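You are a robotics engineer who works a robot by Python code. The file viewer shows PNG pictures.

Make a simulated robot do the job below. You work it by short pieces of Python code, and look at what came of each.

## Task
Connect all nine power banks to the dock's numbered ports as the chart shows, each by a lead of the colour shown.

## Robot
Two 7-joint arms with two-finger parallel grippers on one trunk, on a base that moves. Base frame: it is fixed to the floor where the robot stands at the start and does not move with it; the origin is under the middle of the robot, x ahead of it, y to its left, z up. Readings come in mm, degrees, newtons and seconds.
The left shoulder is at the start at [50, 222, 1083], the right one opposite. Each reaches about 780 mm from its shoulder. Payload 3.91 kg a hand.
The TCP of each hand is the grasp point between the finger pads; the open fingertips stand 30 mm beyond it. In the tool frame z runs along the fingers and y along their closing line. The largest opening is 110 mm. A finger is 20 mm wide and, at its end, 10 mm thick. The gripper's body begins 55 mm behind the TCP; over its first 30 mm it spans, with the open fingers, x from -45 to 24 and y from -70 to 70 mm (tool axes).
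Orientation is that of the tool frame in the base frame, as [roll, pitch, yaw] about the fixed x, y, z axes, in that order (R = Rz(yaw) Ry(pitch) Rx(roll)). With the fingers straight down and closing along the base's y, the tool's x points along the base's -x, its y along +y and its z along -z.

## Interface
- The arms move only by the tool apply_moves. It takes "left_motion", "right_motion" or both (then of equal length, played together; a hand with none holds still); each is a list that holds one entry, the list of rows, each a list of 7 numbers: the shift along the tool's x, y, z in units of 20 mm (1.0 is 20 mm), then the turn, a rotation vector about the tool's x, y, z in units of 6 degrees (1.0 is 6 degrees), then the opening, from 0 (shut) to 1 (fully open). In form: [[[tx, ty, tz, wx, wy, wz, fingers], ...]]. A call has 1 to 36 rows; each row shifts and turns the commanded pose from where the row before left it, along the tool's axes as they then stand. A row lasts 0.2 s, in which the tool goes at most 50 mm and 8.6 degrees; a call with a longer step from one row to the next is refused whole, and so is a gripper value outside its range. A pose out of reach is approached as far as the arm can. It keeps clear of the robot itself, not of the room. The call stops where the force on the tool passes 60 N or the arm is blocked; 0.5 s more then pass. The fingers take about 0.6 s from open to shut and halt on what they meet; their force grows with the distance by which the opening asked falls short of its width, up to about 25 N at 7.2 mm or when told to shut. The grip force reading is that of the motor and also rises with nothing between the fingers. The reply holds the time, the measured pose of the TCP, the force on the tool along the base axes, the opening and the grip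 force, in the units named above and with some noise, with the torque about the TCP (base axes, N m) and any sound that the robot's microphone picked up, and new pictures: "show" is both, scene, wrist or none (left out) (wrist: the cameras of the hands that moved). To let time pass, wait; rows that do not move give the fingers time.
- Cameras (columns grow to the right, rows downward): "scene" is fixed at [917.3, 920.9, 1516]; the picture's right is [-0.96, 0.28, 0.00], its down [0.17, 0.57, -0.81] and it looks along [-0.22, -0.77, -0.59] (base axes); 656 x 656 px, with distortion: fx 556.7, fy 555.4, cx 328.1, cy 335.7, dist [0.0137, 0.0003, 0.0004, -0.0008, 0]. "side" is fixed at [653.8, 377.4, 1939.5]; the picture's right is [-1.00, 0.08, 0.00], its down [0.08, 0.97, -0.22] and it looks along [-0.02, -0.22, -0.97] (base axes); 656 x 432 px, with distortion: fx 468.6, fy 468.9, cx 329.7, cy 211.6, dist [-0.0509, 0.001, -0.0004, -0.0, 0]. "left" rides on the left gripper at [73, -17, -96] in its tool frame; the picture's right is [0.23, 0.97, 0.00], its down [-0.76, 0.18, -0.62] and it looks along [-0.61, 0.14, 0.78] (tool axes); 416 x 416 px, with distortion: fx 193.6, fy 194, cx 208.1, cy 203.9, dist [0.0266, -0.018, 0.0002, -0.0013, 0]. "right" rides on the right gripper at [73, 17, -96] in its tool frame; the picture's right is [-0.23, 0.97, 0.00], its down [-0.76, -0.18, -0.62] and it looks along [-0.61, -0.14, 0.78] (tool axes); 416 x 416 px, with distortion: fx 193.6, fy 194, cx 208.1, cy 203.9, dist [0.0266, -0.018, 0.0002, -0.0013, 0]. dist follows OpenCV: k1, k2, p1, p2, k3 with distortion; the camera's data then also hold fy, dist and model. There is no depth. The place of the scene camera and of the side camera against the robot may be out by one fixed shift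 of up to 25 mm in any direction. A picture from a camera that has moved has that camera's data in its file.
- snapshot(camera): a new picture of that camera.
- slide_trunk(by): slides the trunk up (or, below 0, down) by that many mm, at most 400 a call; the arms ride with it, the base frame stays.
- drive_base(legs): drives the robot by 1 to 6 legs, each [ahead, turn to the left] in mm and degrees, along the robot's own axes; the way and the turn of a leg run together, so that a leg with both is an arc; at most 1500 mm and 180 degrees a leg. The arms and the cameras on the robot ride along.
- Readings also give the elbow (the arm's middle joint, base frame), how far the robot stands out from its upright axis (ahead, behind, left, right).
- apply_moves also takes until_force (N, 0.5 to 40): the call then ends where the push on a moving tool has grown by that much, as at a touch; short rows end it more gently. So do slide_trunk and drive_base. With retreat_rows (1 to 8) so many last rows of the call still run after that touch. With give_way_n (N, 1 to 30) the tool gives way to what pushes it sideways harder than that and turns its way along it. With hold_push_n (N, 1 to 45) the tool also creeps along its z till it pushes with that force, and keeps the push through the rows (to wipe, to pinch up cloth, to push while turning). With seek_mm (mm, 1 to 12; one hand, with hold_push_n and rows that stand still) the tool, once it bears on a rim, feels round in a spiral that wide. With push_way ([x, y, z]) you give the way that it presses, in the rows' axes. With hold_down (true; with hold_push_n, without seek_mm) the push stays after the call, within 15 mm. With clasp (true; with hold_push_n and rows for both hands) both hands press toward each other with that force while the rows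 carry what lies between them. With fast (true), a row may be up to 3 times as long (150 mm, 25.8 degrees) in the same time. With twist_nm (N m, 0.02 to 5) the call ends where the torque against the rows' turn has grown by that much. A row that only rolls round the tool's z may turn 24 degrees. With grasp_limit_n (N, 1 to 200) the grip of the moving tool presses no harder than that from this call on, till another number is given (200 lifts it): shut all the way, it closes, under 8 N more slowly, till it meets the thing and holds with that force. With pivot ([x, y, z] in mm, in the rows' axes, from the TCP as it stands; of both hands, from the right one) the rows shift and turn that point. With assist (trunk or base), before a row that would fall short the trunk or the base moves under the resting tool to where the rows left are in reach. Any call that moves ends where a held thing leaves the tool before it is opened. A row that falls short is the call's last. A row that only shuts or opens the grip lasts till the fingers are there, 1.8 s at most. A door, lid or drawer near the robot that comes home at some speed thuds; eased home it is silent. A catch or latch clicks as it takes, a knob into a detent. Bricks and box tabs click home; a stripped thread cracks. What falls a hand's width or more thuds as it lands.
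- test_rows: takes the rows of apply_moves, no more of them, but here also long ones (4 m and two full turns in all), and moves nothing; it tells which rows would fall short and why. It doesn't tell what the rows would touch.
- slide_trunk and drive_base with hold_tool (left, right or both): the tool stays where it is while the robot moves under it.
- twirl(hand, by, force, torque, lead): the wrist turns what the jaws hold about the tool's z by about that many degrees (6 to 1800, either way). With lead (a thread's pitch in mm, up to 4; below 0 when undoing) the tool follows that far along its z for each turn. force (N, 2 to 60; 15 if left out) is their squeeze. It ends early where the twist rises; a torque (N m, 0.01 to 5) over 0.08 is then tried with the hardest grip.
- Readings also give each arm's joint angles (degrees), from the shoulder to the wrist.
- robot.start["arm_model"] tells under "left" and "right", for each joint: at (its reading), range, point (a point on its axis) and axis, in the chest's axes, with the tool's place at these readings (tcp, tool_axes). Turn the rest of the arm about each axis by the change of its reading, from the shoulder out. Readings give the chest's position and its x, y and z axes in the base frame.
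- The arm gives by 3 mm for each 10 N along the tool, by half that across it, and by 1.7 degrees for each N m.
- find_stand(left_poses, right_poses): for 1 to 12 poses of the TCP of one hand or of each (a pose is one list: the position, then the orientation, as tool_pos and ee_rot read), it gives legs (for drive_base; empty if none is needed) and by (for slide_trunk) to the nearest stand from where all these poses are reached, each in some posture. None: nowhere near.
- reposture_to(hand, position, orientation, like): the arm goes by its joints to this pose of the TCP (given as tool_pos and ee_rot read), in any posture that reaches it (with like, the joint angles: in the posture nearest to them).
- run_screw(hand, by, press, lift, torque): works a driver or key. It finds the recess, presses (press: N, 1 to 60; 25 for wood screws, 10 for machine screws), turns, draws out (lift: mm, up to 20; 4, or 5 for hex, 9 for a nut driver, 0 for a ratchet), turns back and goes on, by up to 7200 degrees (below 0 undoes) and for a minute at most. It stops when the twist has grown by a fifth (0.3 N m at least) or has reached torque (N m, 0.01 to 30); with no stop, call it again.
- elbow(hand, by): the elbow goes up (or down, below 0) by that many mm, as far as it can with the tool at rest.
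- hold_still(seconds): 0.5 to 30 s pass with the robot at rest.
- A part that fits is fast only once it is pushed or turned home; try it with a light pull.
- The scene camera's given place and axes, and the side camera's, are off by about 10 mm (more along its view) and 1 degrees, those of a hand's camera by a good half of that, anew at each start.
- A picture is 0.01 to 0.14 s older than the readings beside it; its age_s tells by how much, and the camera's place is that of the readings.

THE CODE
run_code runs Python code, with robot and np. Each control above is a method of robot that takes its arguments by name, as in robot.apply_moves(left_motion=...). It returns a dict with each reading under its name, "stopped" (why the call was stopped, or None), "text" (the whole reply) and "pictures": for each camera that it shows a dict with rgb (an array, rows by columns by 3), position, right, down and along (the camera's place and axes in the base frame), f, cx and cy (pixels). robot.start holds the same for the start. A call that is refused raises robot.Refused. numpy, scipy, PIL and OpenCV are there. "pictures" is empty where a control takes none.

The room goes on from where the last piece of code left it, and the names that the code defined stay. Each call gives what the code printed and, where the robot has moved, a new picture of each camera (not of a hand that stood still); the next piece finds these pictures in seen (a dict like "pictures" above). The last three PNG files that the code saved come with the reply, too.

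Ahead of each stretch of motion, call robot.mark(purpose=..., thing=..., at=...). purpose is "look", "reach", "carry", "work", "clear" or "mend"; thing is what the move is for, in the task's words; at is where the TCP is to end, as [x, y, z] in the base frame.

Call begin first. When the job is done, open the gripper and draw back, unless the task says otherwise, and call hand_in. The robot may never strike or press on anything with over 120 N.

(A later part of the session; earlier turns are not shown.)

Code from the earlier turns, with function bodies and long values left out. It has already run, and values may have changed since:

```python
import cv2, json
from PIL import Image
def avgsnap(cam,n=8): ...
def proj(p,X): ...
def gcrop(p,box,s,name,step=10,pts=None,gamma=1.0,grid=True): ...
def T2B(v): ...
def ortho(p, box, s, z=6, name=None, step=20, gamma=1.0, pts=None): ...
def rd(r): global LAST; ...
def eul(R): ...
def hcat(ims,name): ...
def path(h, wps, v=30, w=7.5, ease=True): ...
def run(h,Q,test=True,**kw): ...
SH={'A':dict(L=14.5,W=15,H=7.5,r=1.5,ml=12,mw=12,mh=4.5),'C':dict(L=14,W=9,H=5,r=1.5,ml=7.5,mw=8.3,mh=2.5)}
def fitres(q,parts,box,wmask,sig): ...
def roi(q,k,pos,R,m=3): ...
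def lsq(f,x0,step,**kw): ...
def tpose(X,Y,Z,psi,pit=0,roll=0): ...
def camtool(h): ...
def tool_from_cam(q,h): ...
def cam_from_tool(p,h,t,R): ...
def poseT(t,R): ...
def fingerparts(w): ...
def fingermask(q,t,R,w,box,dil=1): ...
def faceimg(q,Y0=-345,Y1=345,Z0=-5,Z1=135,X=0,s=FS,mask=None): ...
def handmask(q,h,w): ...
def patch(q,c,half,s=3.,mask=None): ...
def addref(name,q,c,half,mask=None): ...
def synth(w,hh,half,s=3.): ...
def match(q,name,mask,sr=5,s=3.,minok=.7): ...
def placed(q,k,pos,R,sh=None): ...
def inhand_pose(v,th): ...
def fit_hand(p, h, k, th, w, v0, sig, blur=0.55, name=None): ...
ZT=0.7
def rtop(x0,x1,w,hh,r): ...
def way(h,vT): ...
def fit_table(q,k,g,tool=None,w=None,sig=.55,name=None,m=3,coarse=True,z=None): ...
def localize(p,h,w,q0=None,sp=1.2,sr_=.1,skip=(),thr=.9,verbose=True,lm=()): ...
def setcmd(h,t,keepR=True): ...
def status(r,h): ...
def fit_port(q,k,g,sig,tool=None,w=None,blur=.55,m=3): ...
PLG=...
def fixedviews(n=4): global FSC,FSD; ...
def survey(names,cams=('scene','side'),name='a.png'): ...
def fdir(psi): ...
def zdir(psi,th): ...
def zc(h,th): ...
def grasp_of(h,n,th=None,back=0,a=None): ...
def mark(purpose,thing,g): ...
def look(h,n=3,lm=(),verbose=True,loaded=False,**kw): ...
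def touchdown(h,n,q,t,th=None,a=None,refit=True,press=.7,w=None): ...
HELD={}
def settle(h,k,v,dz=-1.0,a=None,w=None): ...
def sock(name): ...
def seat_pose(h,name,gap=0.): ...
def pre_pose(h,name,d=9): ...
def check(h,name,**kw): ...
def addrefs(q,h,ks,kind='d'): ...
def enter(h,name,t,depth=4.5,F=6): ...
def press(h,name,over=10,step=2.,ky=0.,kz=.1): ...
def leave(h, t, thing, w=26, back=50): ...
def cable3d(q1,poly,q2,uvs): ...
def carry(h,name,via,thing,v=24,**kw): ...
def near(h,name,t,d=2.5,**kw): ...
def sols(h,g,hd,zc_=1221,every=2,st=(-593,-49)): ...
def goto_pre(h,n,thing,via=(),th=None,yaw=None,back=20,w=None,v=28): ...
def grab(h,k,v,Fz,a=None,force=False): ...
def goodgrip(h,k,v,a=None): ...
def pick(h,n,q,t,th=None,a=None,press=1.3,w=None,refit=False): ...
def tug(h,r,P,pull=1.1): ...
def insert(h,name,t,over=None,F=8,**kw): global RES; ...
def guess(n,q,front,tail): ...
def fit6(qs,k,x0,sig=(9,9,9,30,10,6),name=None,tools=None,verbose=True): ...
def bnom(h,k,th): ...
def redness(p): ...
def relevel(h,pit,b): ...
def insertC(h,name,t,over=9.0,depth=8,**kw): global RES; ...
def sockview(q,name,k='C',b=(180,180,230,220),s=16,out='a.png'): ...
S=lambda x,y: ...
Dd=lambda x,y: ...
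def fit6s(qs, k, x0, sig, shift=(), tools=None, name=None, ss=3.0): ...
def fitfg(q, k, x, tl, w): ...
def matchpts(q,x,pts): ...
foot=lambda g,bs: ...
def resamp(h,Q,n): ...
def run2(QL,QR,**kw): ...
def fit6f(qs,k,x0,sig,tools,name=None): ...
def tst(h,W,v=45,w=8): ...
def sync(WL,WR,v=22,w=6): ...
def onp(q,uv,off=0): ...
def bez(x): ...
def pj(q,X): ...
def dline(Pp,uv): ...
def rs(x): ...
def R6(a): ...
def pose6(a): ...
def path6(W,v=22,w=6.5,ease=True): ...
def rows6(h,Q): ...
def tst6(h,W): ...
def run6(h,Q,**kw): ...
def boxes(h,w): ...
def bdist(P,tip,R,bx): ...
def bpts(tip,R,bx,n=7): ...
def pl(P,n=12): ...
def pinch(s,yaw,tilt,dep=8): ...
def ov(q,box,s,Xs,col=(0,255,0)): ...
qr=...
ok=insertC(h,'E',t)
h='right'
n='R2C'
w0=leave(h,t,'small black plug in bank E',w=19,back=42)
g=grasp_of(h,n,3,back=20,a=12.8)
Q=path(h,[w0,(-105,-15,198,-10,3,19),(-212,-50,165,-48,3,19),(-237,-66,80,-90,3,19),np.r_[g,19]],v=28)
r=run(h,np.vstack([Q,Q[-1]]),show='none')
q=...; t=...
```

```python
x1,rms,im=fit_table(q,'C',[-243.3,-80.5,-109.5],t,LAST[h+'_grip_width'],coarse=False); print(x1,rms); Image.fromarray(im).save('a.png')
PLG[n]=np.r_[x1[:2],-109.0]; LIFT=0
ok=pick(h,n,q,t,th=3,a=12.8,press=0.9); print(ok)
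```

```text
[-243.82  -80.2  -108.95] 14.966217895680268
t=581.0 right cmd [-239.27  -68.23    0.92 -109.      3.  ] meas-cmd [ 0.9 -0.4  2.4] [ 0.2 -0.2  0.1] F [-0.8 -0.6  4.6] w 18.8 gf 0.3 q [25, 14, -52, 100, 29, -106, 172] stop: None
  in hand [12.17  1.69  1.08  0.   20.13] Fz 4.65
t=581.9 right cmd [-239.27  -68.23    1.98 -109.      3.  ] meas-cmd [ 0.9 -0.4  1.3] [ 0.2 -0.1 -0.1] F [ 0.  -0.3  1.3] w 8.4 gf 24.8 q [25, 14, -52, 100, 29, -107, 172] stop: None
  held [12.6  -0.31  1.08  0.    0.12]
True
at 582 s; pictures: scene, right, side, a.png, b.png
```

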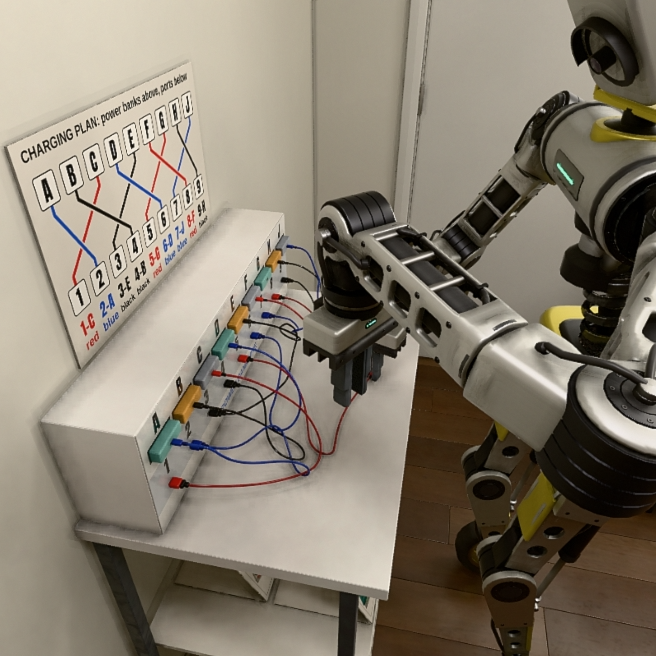

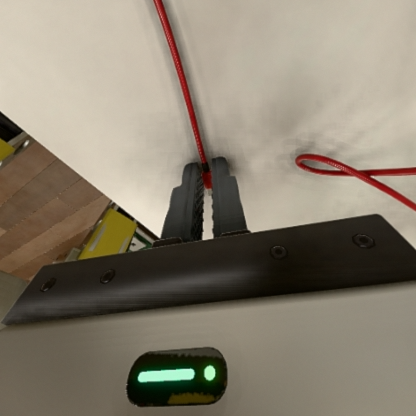

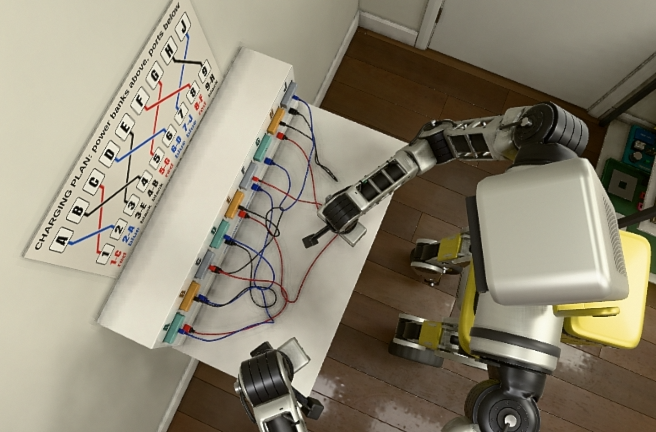

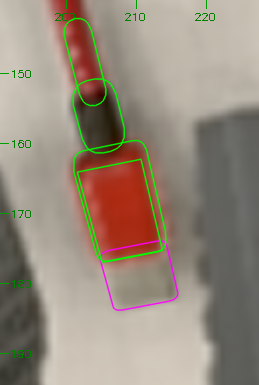

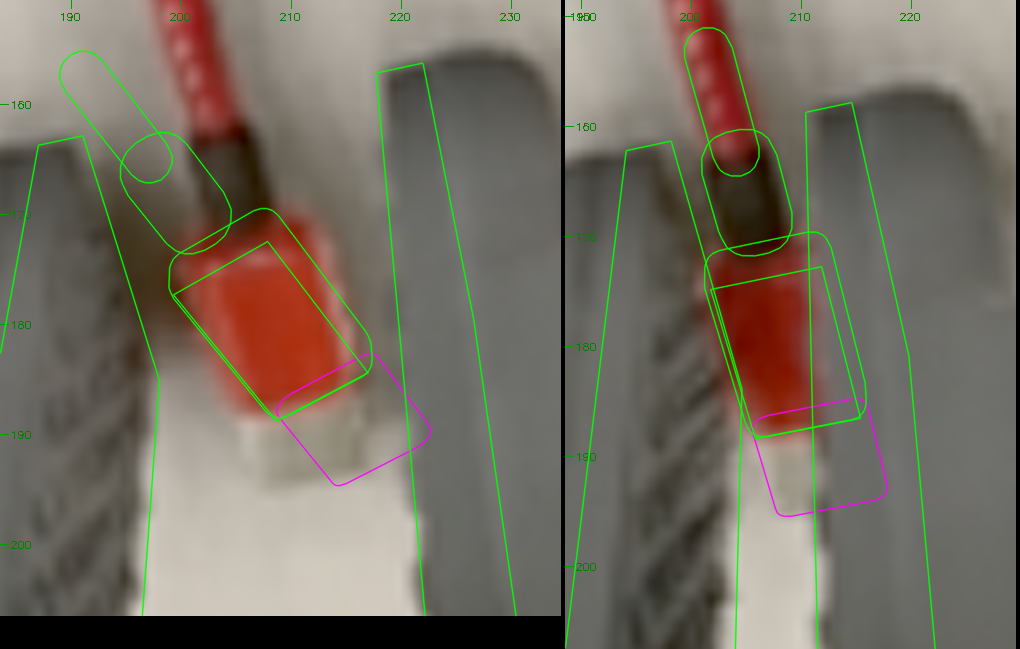

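```python
p=HELD[h]['pic']; v=HELD[h]['v']
v2,im2=fit_hand(p,h,'C',3,LAST[h+'_grip_width'],v,[3,.3,.02,6,.3]); print(v2)
fixedviews(8); ql,tl_,Pl,ob=look('left',8,verbose=False)
hcat([gcrop(FSC,(285,395,345,480),10,None,gamma=.9),gcrop(FSD,(262,270,312,320),14,None,gamma=.9)],'a.png')
gcrop(ql,(120,130,200,210),12,'b.png',gamma=.9)
via=[(-238,-68,30,-107,3),(-240,-82,110,-80,3),(-205,-116,166,-42,3),(-130,-140,170,-10,3),(-72,-144,149,0,3)]
print(tst(h,via+[pre_pose(h,'G'),seat_pose(h,'G')+[9,0,0,0,0]],v=24))
```

```text
[12.55 -0.25  1.08  1.39  0.23]
(19, 'every row is in reach')
at 582 s; pictures: scene, side, a.png, b.png
```

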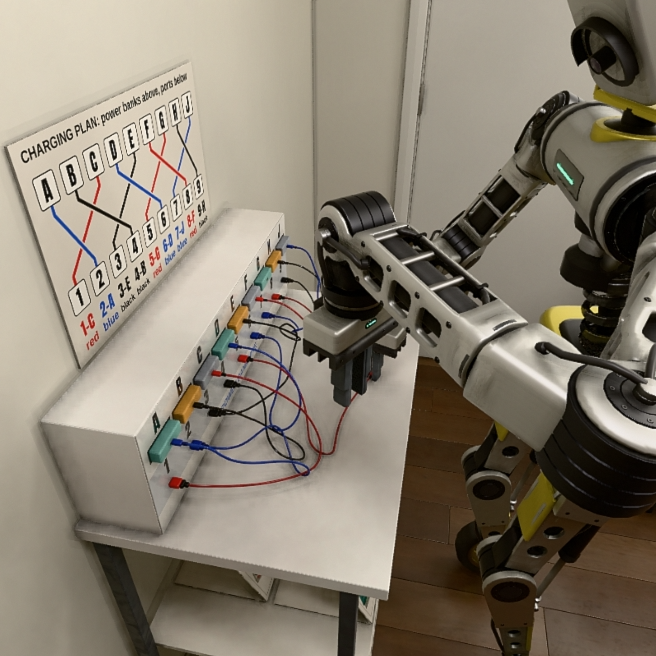

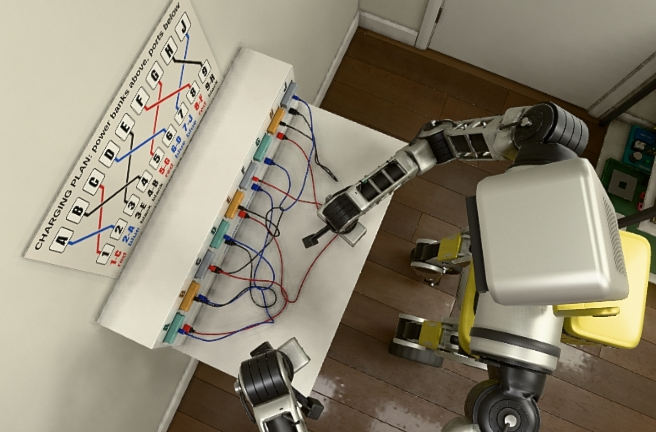

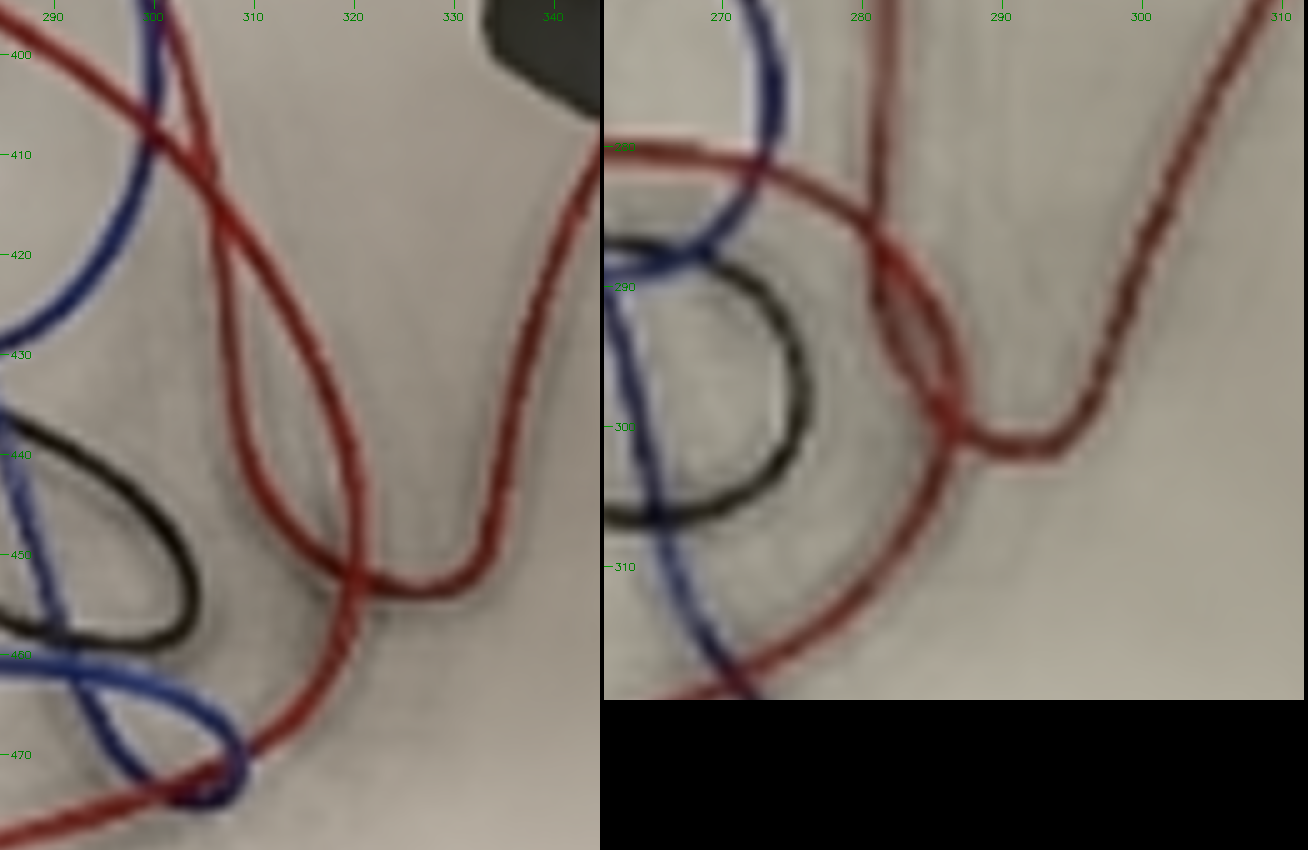

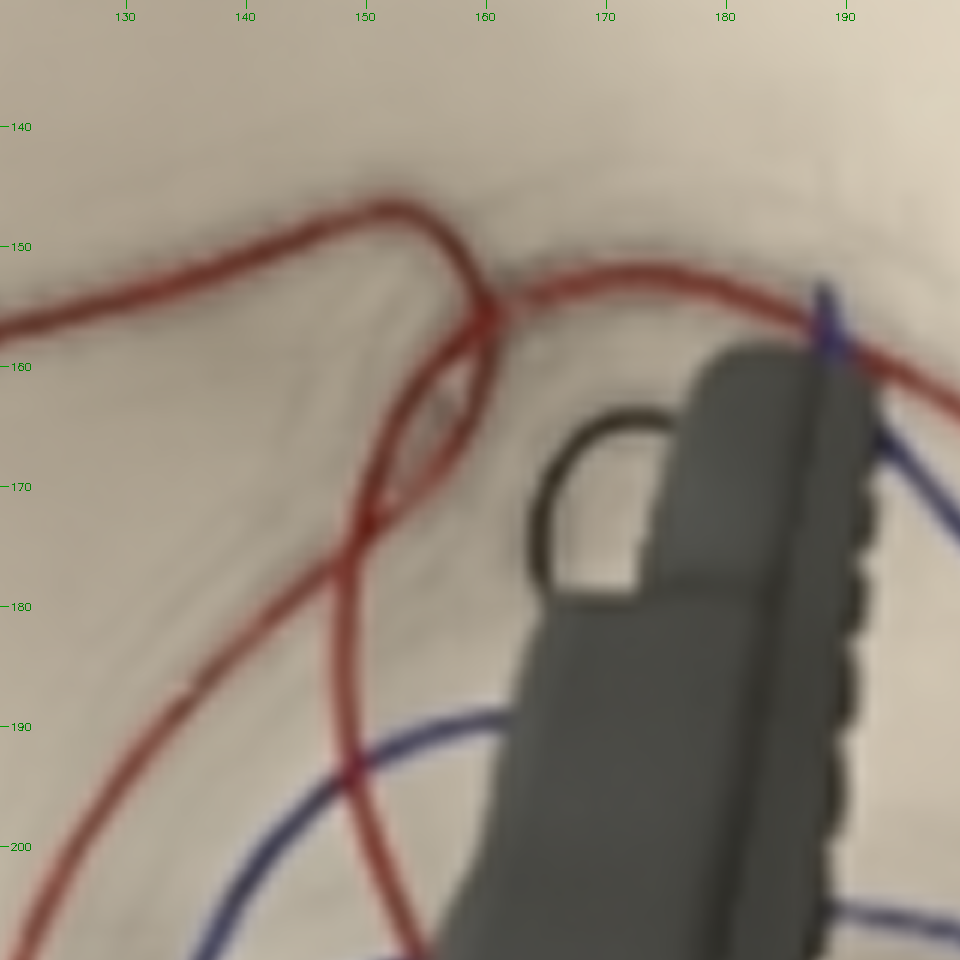

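```python
r=carry(h,'G',via,'small plug of the red lead of port 5 to bank G',v=22)
if r:
    q,t,P,ob=check(h,'G'); fixedviews(2); gcrop(FSC,(190,230,420,480),4,'b.png',gamma=.7)
```

```text
t=586.8 right cmd [ -45.1  -143.6   143.67   -0.      3.  ] meas-cmd [ 0.3 -0.8 -0.3] [ 0.1  0.1 -0.2] F [ 0.2  0.1 -0.3] w 8.3 gf 24.6 q [73, 31, -76, 78, 73, -90, 54] stop: None
 loc d5(0.98 0.0 0.0) d8(0.99 -0.0 0.0) d6(0.96 -0.1 0.0) d9(0.96 0.1 -0.1) | shift [ 1.03 -0.07 -0.25] [-0.01  0.01  0.04]
  tool [ -43.91 -144.55  143.18   -0.23    2.91    0.09] cmd [ -45.1  -143.6   143.67   -0.      3.  ]
  held was [12.6  -0.31  1.08  0.    0.12] now [12.7  -0.8   1.08  0.   -1.24] [12.53 -0.78  1.43  2.89 -1.79]
  off [ 1.19 -0.95 -0.49 -0.23 -0.09]
at 587 s; pictures: scene, right, side, a.png, b.png
```

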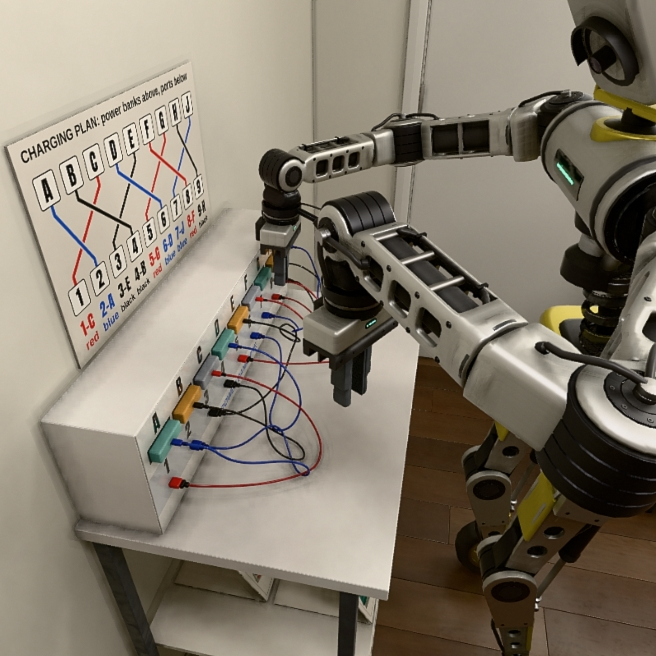

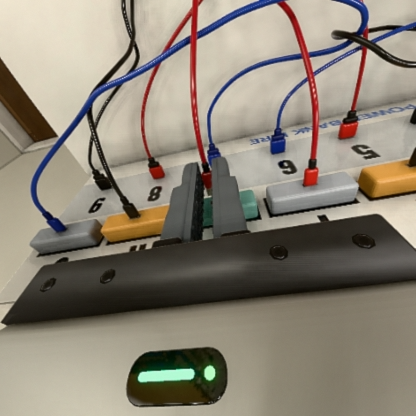

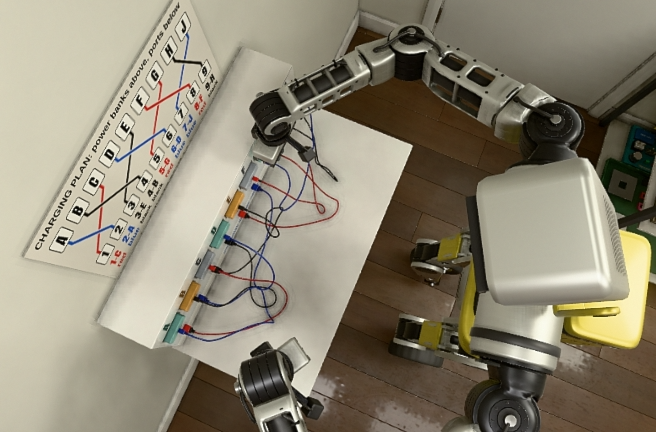

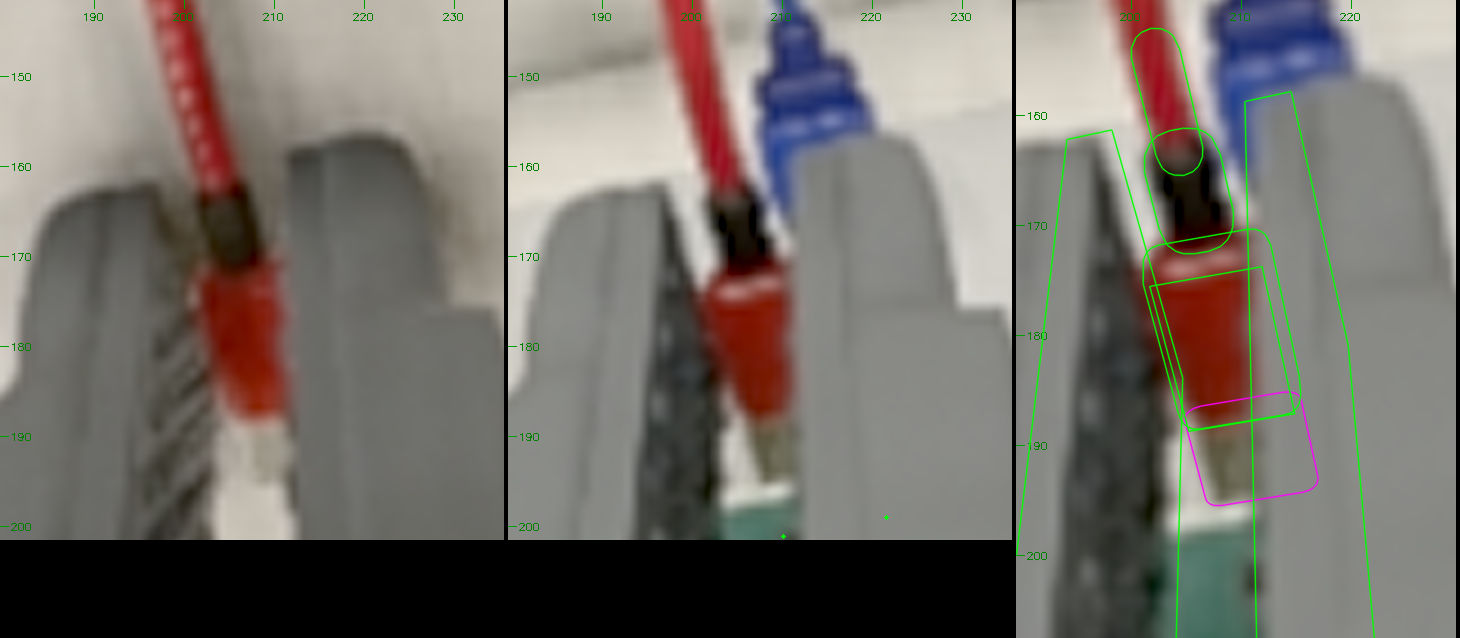

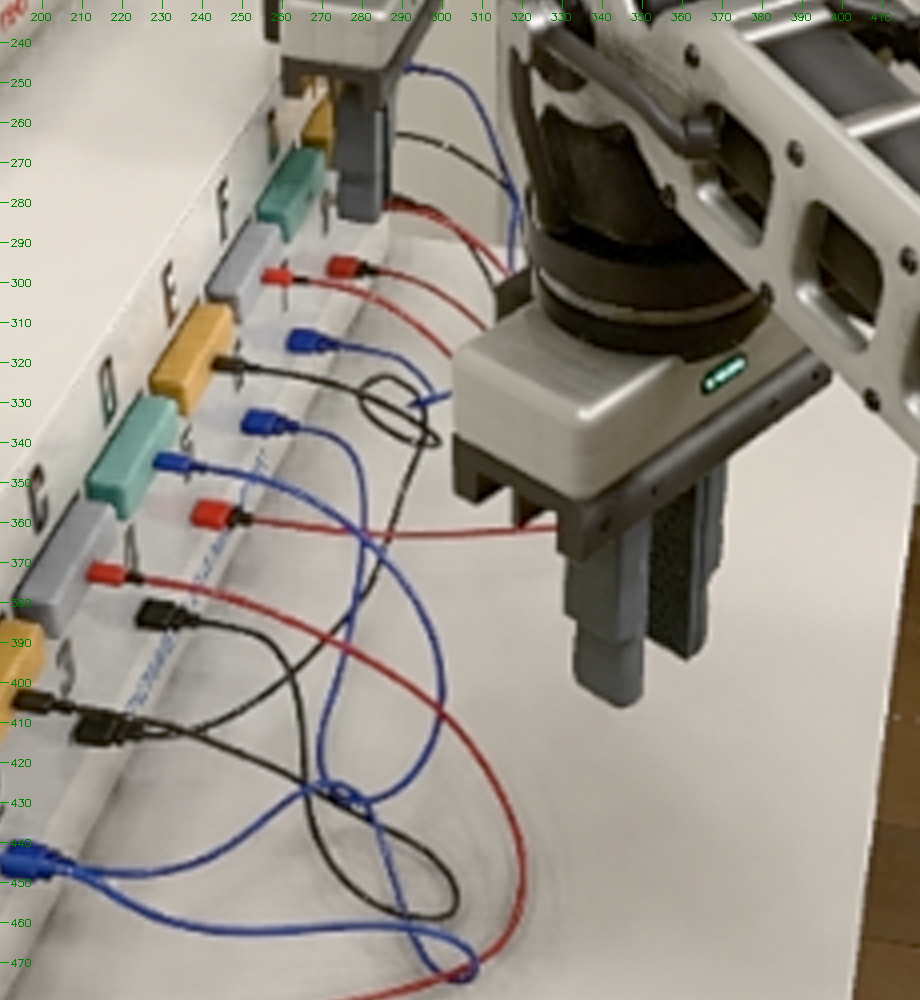

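```python
ok=insertC(h,'G',t); print(ok); q,t,P,r=RES
```

```text
t=587.8 right cmd [ -38.6  -143.6   143.67    0.23    3.09] meas-cmd [-1.9  1.   0.1] [0.2 0.2 0. ] F [-0.9  0.3  0.6] w 8.3 gf 24.8 q [74, 30, -76, 76, 73, -90, 52] stop: None
 loc d5(0.98 -0.0 -0.0) d8(0.98 0.0 -0.0) d6(0.96 -0.0 0.1) d9(0.96 -0.1 0.0) | shift [ 1.41  0.16 -0.24] [-0.03 -0.01  0.01]
  tool [ -38.39 -142.72  142.85    0.24    2.93    0.19] cmd [ -38.6  -143.6   143.67    0.23    3.09]
  off [ 0.21  0.88 -0.82  0.24 -0.07]
t=589.8 right cmd [ -28.1  -143.6   143.67    0.23    3.09] meas-cmd [-6.   0.1  0.4] [0.1 1.1 0.2] F [-11.    1.2   0.1] w 8.3 gf 24.8 q [74, 29, -76, 73, 73, -90, 50] stop: None
  depth 2.8 tool [ -33.29 -143.51  144.38    0.45    2.03    0.11]
t=591.3 right cmd [ -19.6  -143.6   143.67    0.23    3.09] meas-cmd [-9.7 -0.5  1. ] [0.1 1.8 0.3] F [-20.2   0.2   2.2] w 8.3 gf 24.8 q [74, 27, -76, 70, 74, -91, 48] stop: None
  > heard: snap
  gap 0.44 tool [ -29.05 -143.61  144.31    0.55    1.33    0.05]
t=592.4 right cmd [ -31.05 -143.6   143.36    0.23    3.09] meas-cmd [-0.   0.1  0.5] [ 0.4 -0.   0.1] F [ 3.   3.1 -2.1] w 8.3 gf 25.0 q [74, 29, -76, 74, 72, -90, 50] stop: None
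  moved under pull -0.17 [ -29.21 -143.62  143.9     0.37    3.11    0.36]
True
at 592 s; pictures: scene, right, side, a.png
```

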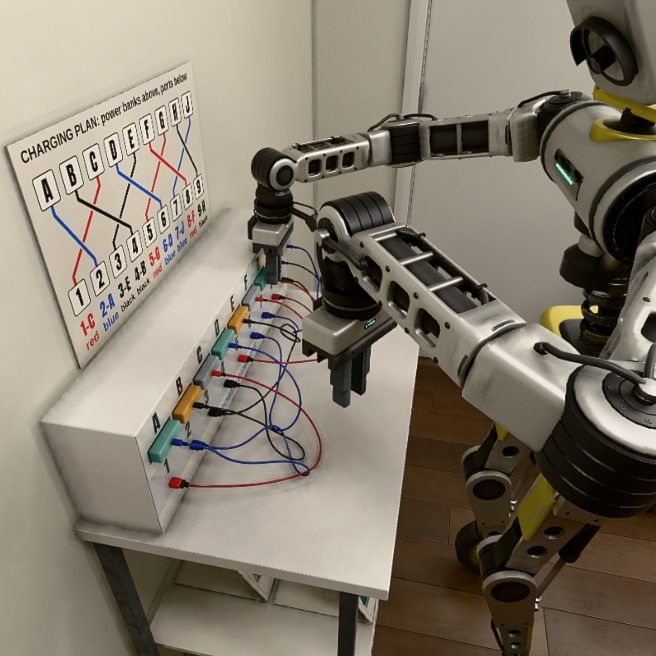

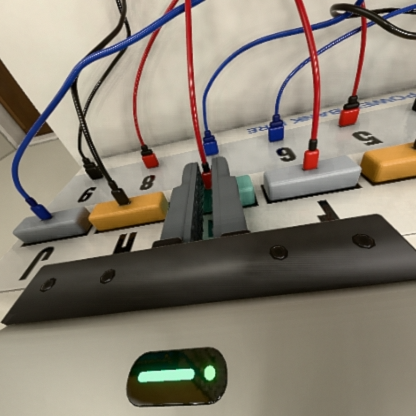

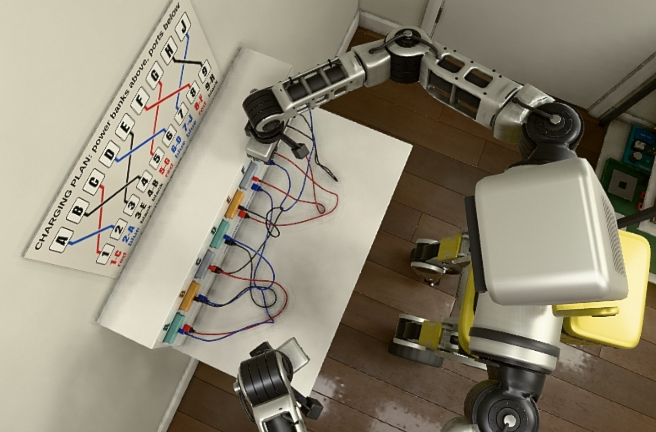

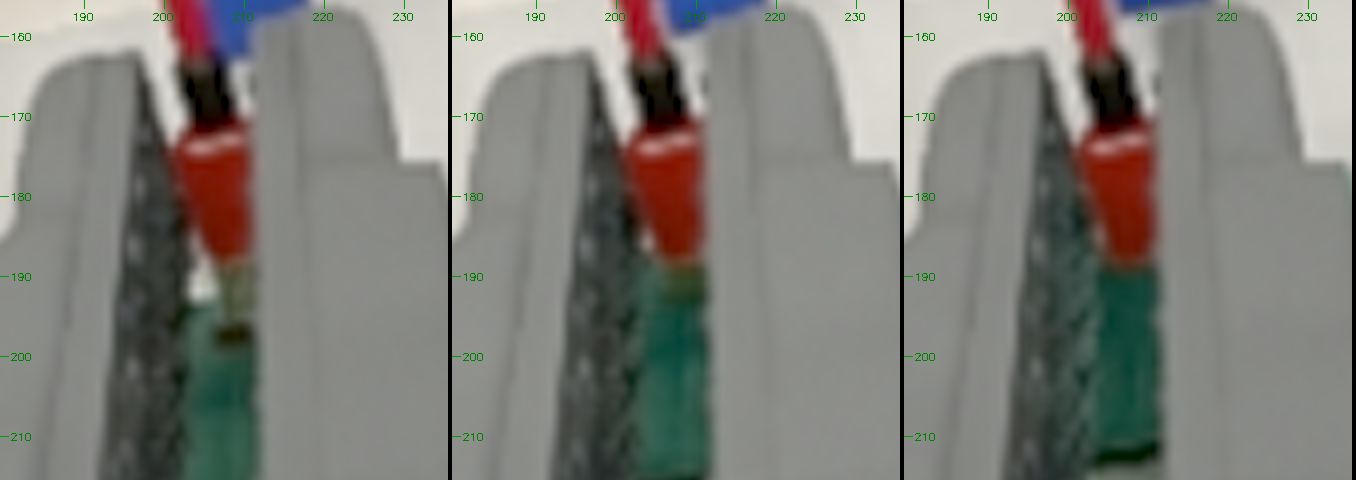

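```python
qc=avgsnap('right',8)
w0=leave(h,t,'small red plug in bank G',w=24,back=45)
g=np.array([-215,-185,245,0,3.]); mark('clear','hands clear of the dock and the leads',g)
Q=path(h,[w0,(-100,-155,222,0,3,40),np.r_[g,60]],v=26); r=run(h,np.vstack([Q,Q[-1]]),show='none')
fixedviews(10); qr,tr_,Pr,ob=look('right',6,verbose=False); ql,tl_,Pl,ob=look('left',6,verbose=False)
gcrop(qc,(0,90,416,260),4,'a.png',gamma=.7)
gcrop(FSC,(135,225,345,505),4,'b.png',gamma=.7)
ortho(FSD,(-260,40,-340,340),2.2,z=80,name='c.png',step=72,gamma=.7)
```

```text
t=593.9 right cmd [ -31.05 -143.6   143.36    0.23    3.09] meas-cmd [-0.1 -0.   0.4] [ 0.5 -0.2  0.1] F [0.2 0.3 0.2] w 24.3 gf 0.0 q [74, 29, -76, 74, 72, -90, 50] stop: None
t=596.8 right cmd [-215. -185.  245.   -0.    3.] meas-cmd [-2.6 -0.1  1.3] [ 0.1 -0.  -0.1] F [-0.6  1.2  0.4] w 59.6 gf 0.1 q [77, 51, -68, 126, 88, -104, 81] stop: None
at 597 s; pictures: scene, right, side, a.png, b.png, c.png
```

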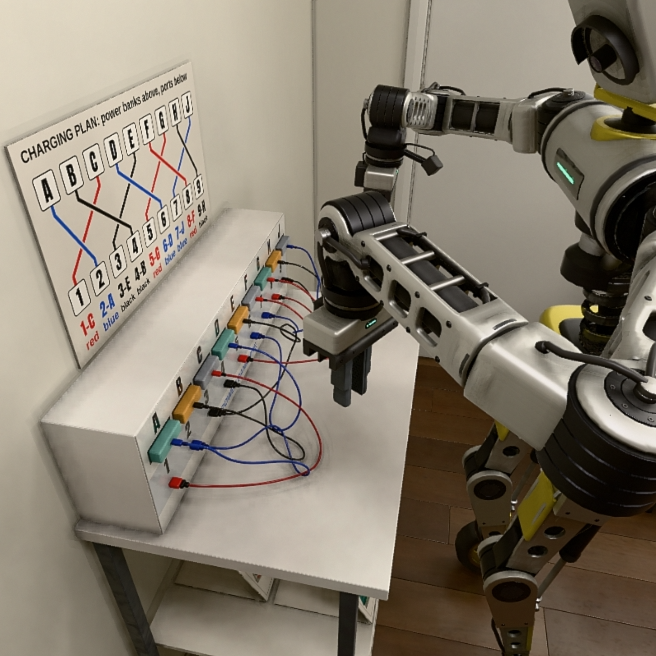

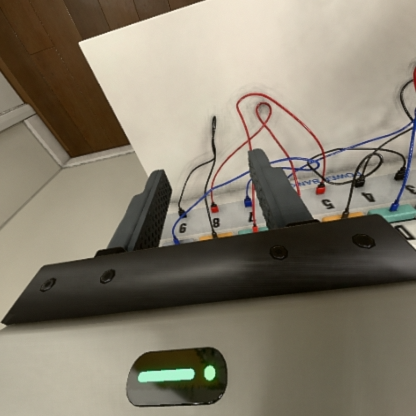

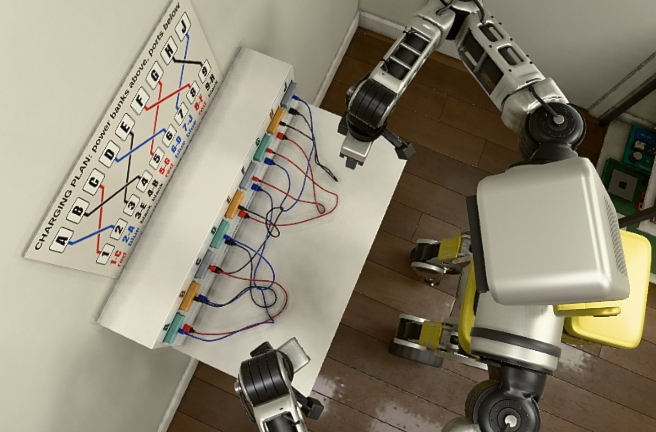

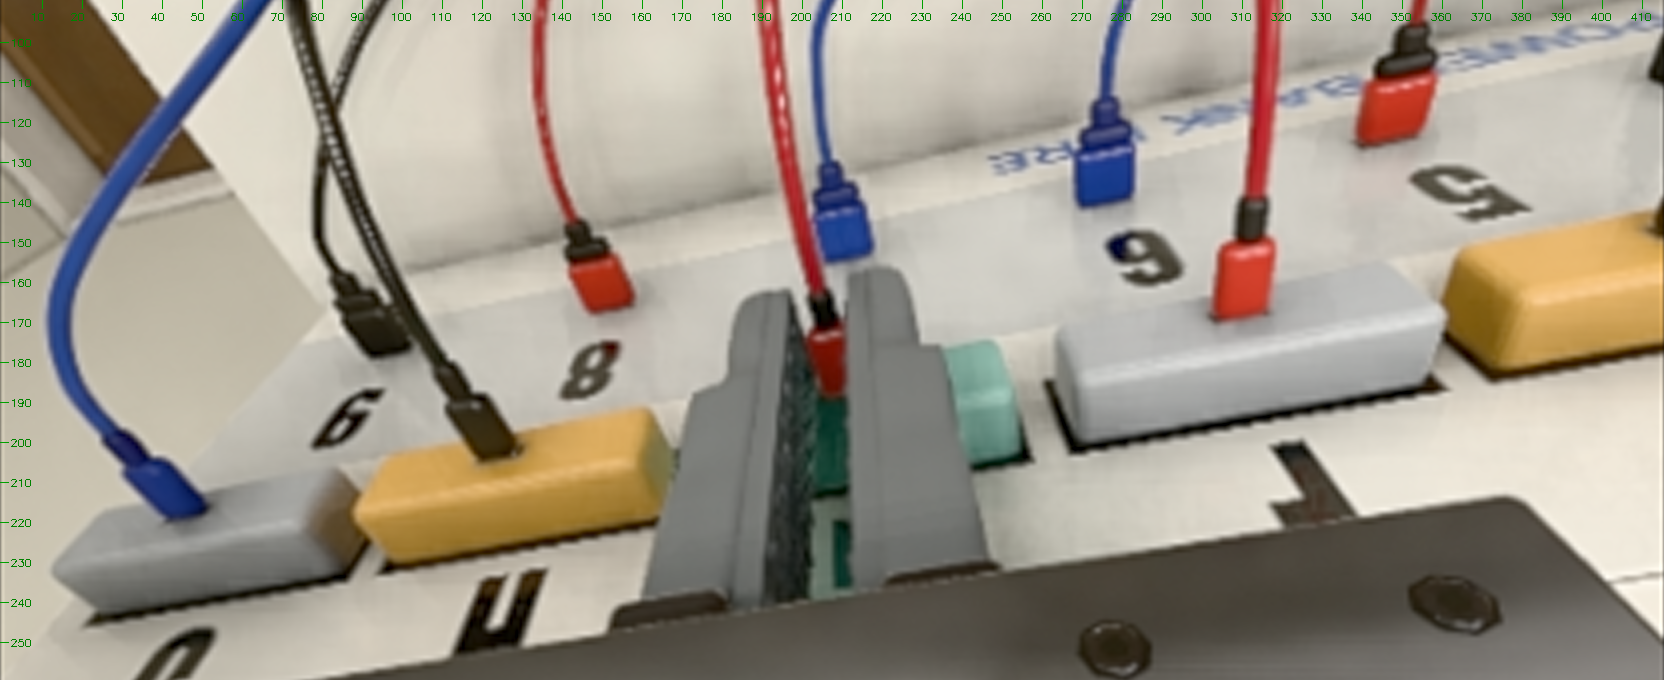

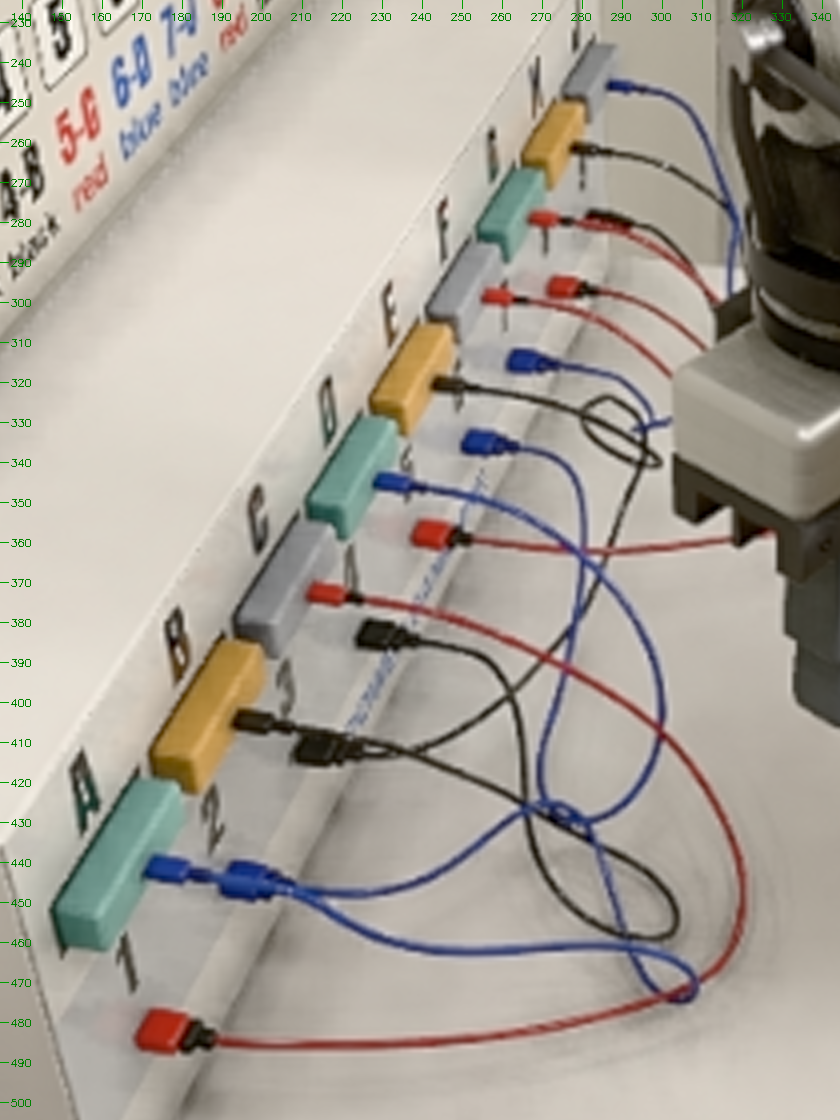

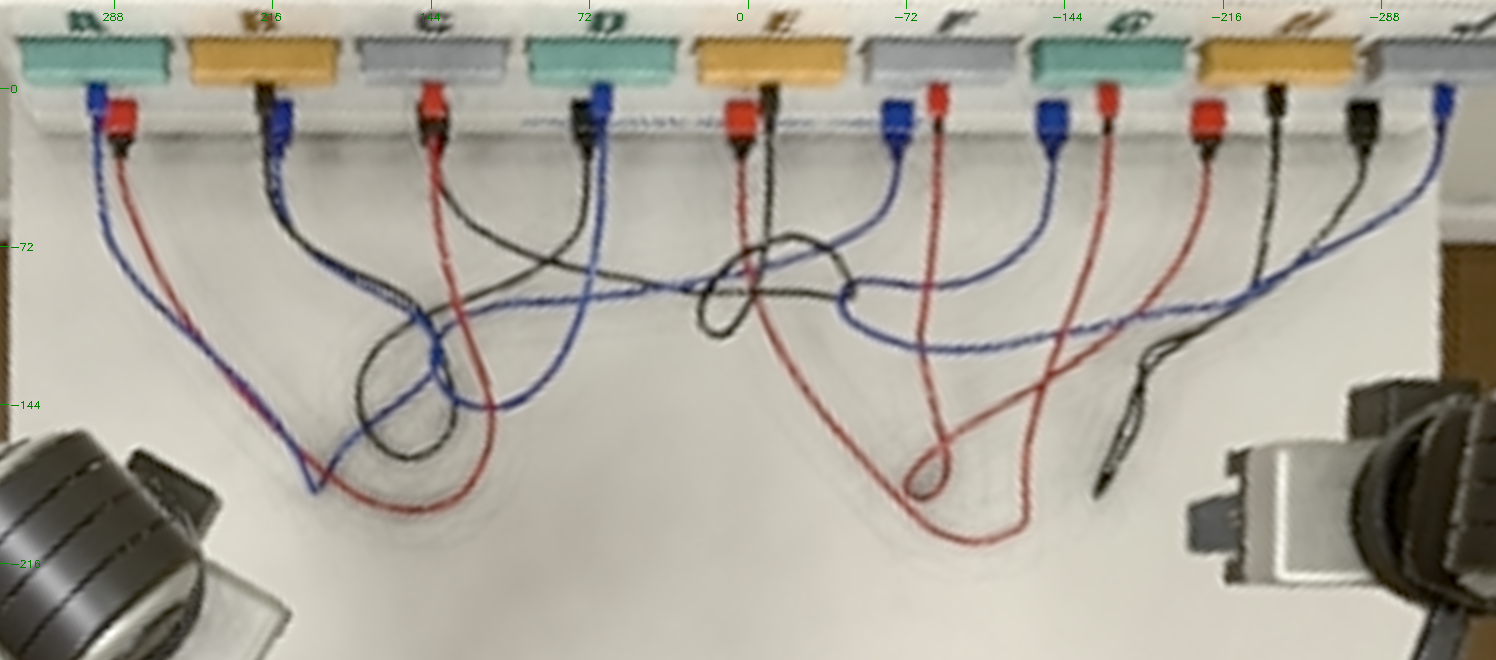

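```python
qq=dict(q); qq['rgb']=qc['rgb']; qq['f32']=qc.get('f32',qc['rgb'])
def gapfit(qs,name):
    k='A' if name.isdigit() else 'C'; s=sock(name); x0=np.array([s[0],s[1],s[2],0,0,0.]); x=x0.copy(); sig=np.array([3,.7,.7,1.5,1.5,1.5])
    for it in range(2):
        ros=[list(roi(q_,k,*tpose(*x),m=2)) for q_ in qs]
        f=lambda x:np.r_[np.concatenate([fitres(q_,placed(q_,k,*tpose(*x))[:],*ro,.55) for q_,ro in zip(qs,ros)])/15,(x-x0)/sig]
        x=lsq(f,x,[.15,.15,.15,.5,.5,1.2],loss='soft_l1',f_scale=1).x
    return (x-x0)[:3].round(1)
ims=[]
for nm in '56789FHJ':
    u=proj(qq,T2B(sock(nm)-[7,0,0])).astype(int); b=(u[0]-18,u[1]-18,u[0]+18,u[1]+18); c=np.ascontiguousarray(gcrop(qq,b,10,None,gamma=.6))
    hw,hh=(SH['A']['W']/2,SH['A']['H']/2) if nm.isdigit() else (SH['C']['W']/2,SH['C']['H']/2)
    for e in (1,-1):
        uu_=(proj(qq,T2B(sock(nm)+[0,e*hw,hh]))-b[:2]+.5)*10-.5; cv2.circle(c,(int(uu_[0]),int(uu_[1])),2,(0,255,0),-1)
    ims.append(c)
Image.fromarray(np.vstack([np.hstack(ims[:4]),np.hstack(ims[4:])])).save('a.png')
rows=[]
for names in ('123456789','ABCDEFGHJ'):
    ims=[]
    for nm in names:
        u=proj(FSC,T2B(sock(nm)-[8,0,0])).astype(int); b=(u[0]-11,u[1]-8,u[0]+11,u[1]+8); c=np.ascontiguousarray(gcrop(FSC,b,9,None,gamma=.6))
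        k='A' if nm.isdigit() else 'C'
        for xx in (0,-SH[k]['L']):
            for e in (1,-1):
                uu_=(proj(FSC,T2B(sock(nm)+[xx,e*SH[k]['W']/2,SH[k]['H']/2]))-b[:2]+.5)*9-.5; cv2.circle(c,(int(uu_[0]),int(uu_[1])),2,(0,255,0),-1)
        ims.append(c)
    rows.append(np.hstack(ims))
Image.fromarray(np.vstack(rows)).save('b.png')
gcrop(FSD,(160,70,320,360),5,'c.png',gamma=.7)
```

```text
at 597 s; pictures: a.png, b.png, c.png
```

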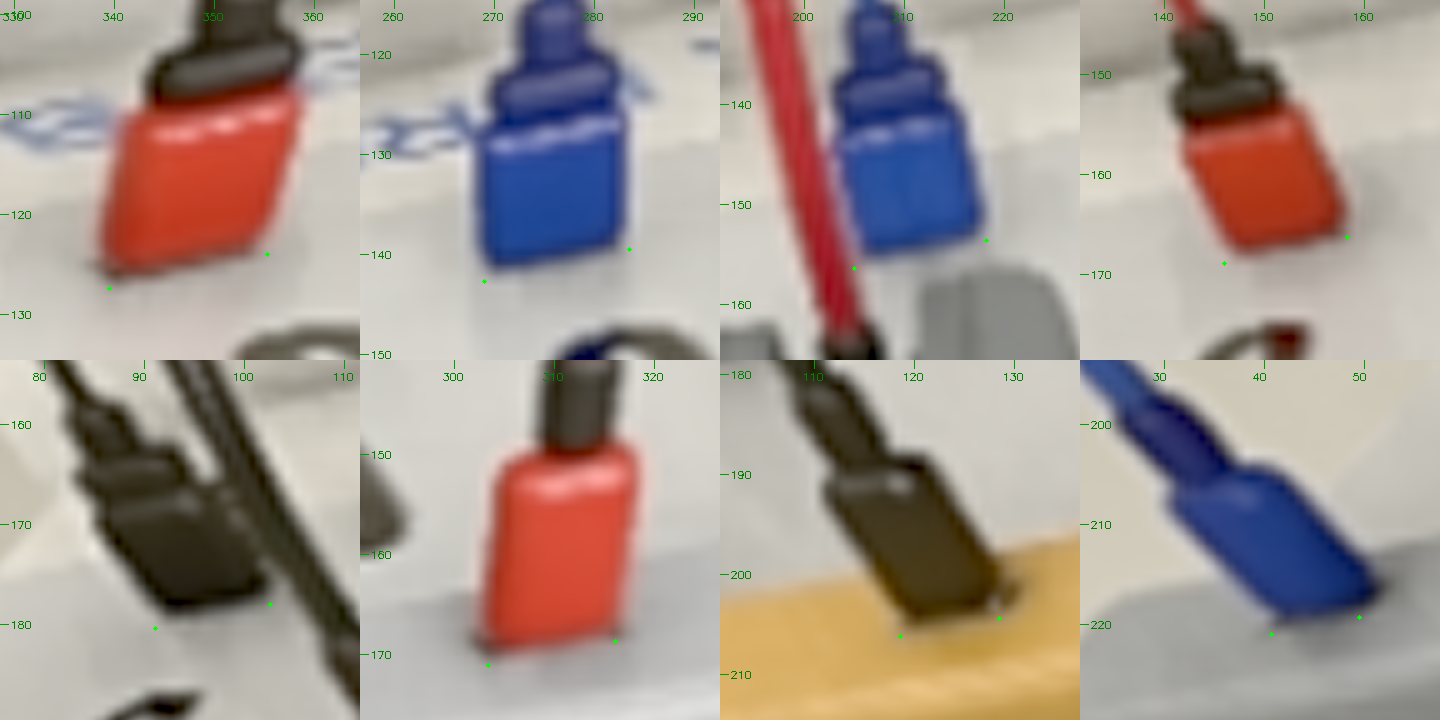

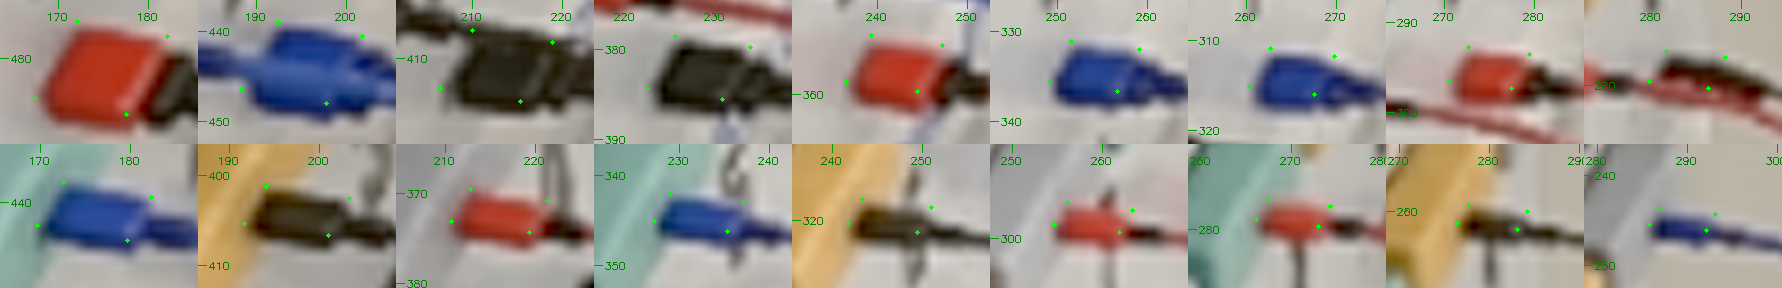

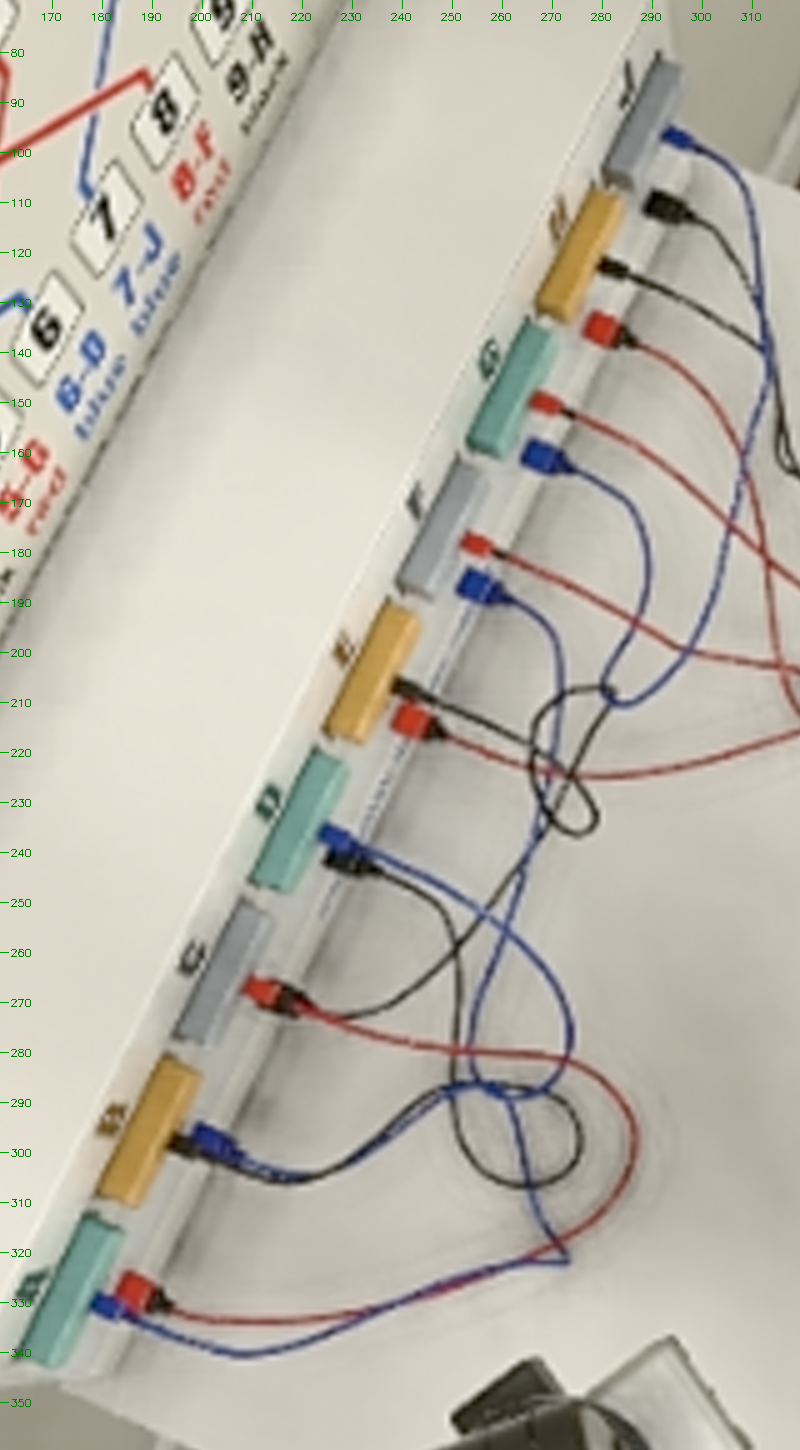

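Request:
hand_in()

```text
Handed in.
```

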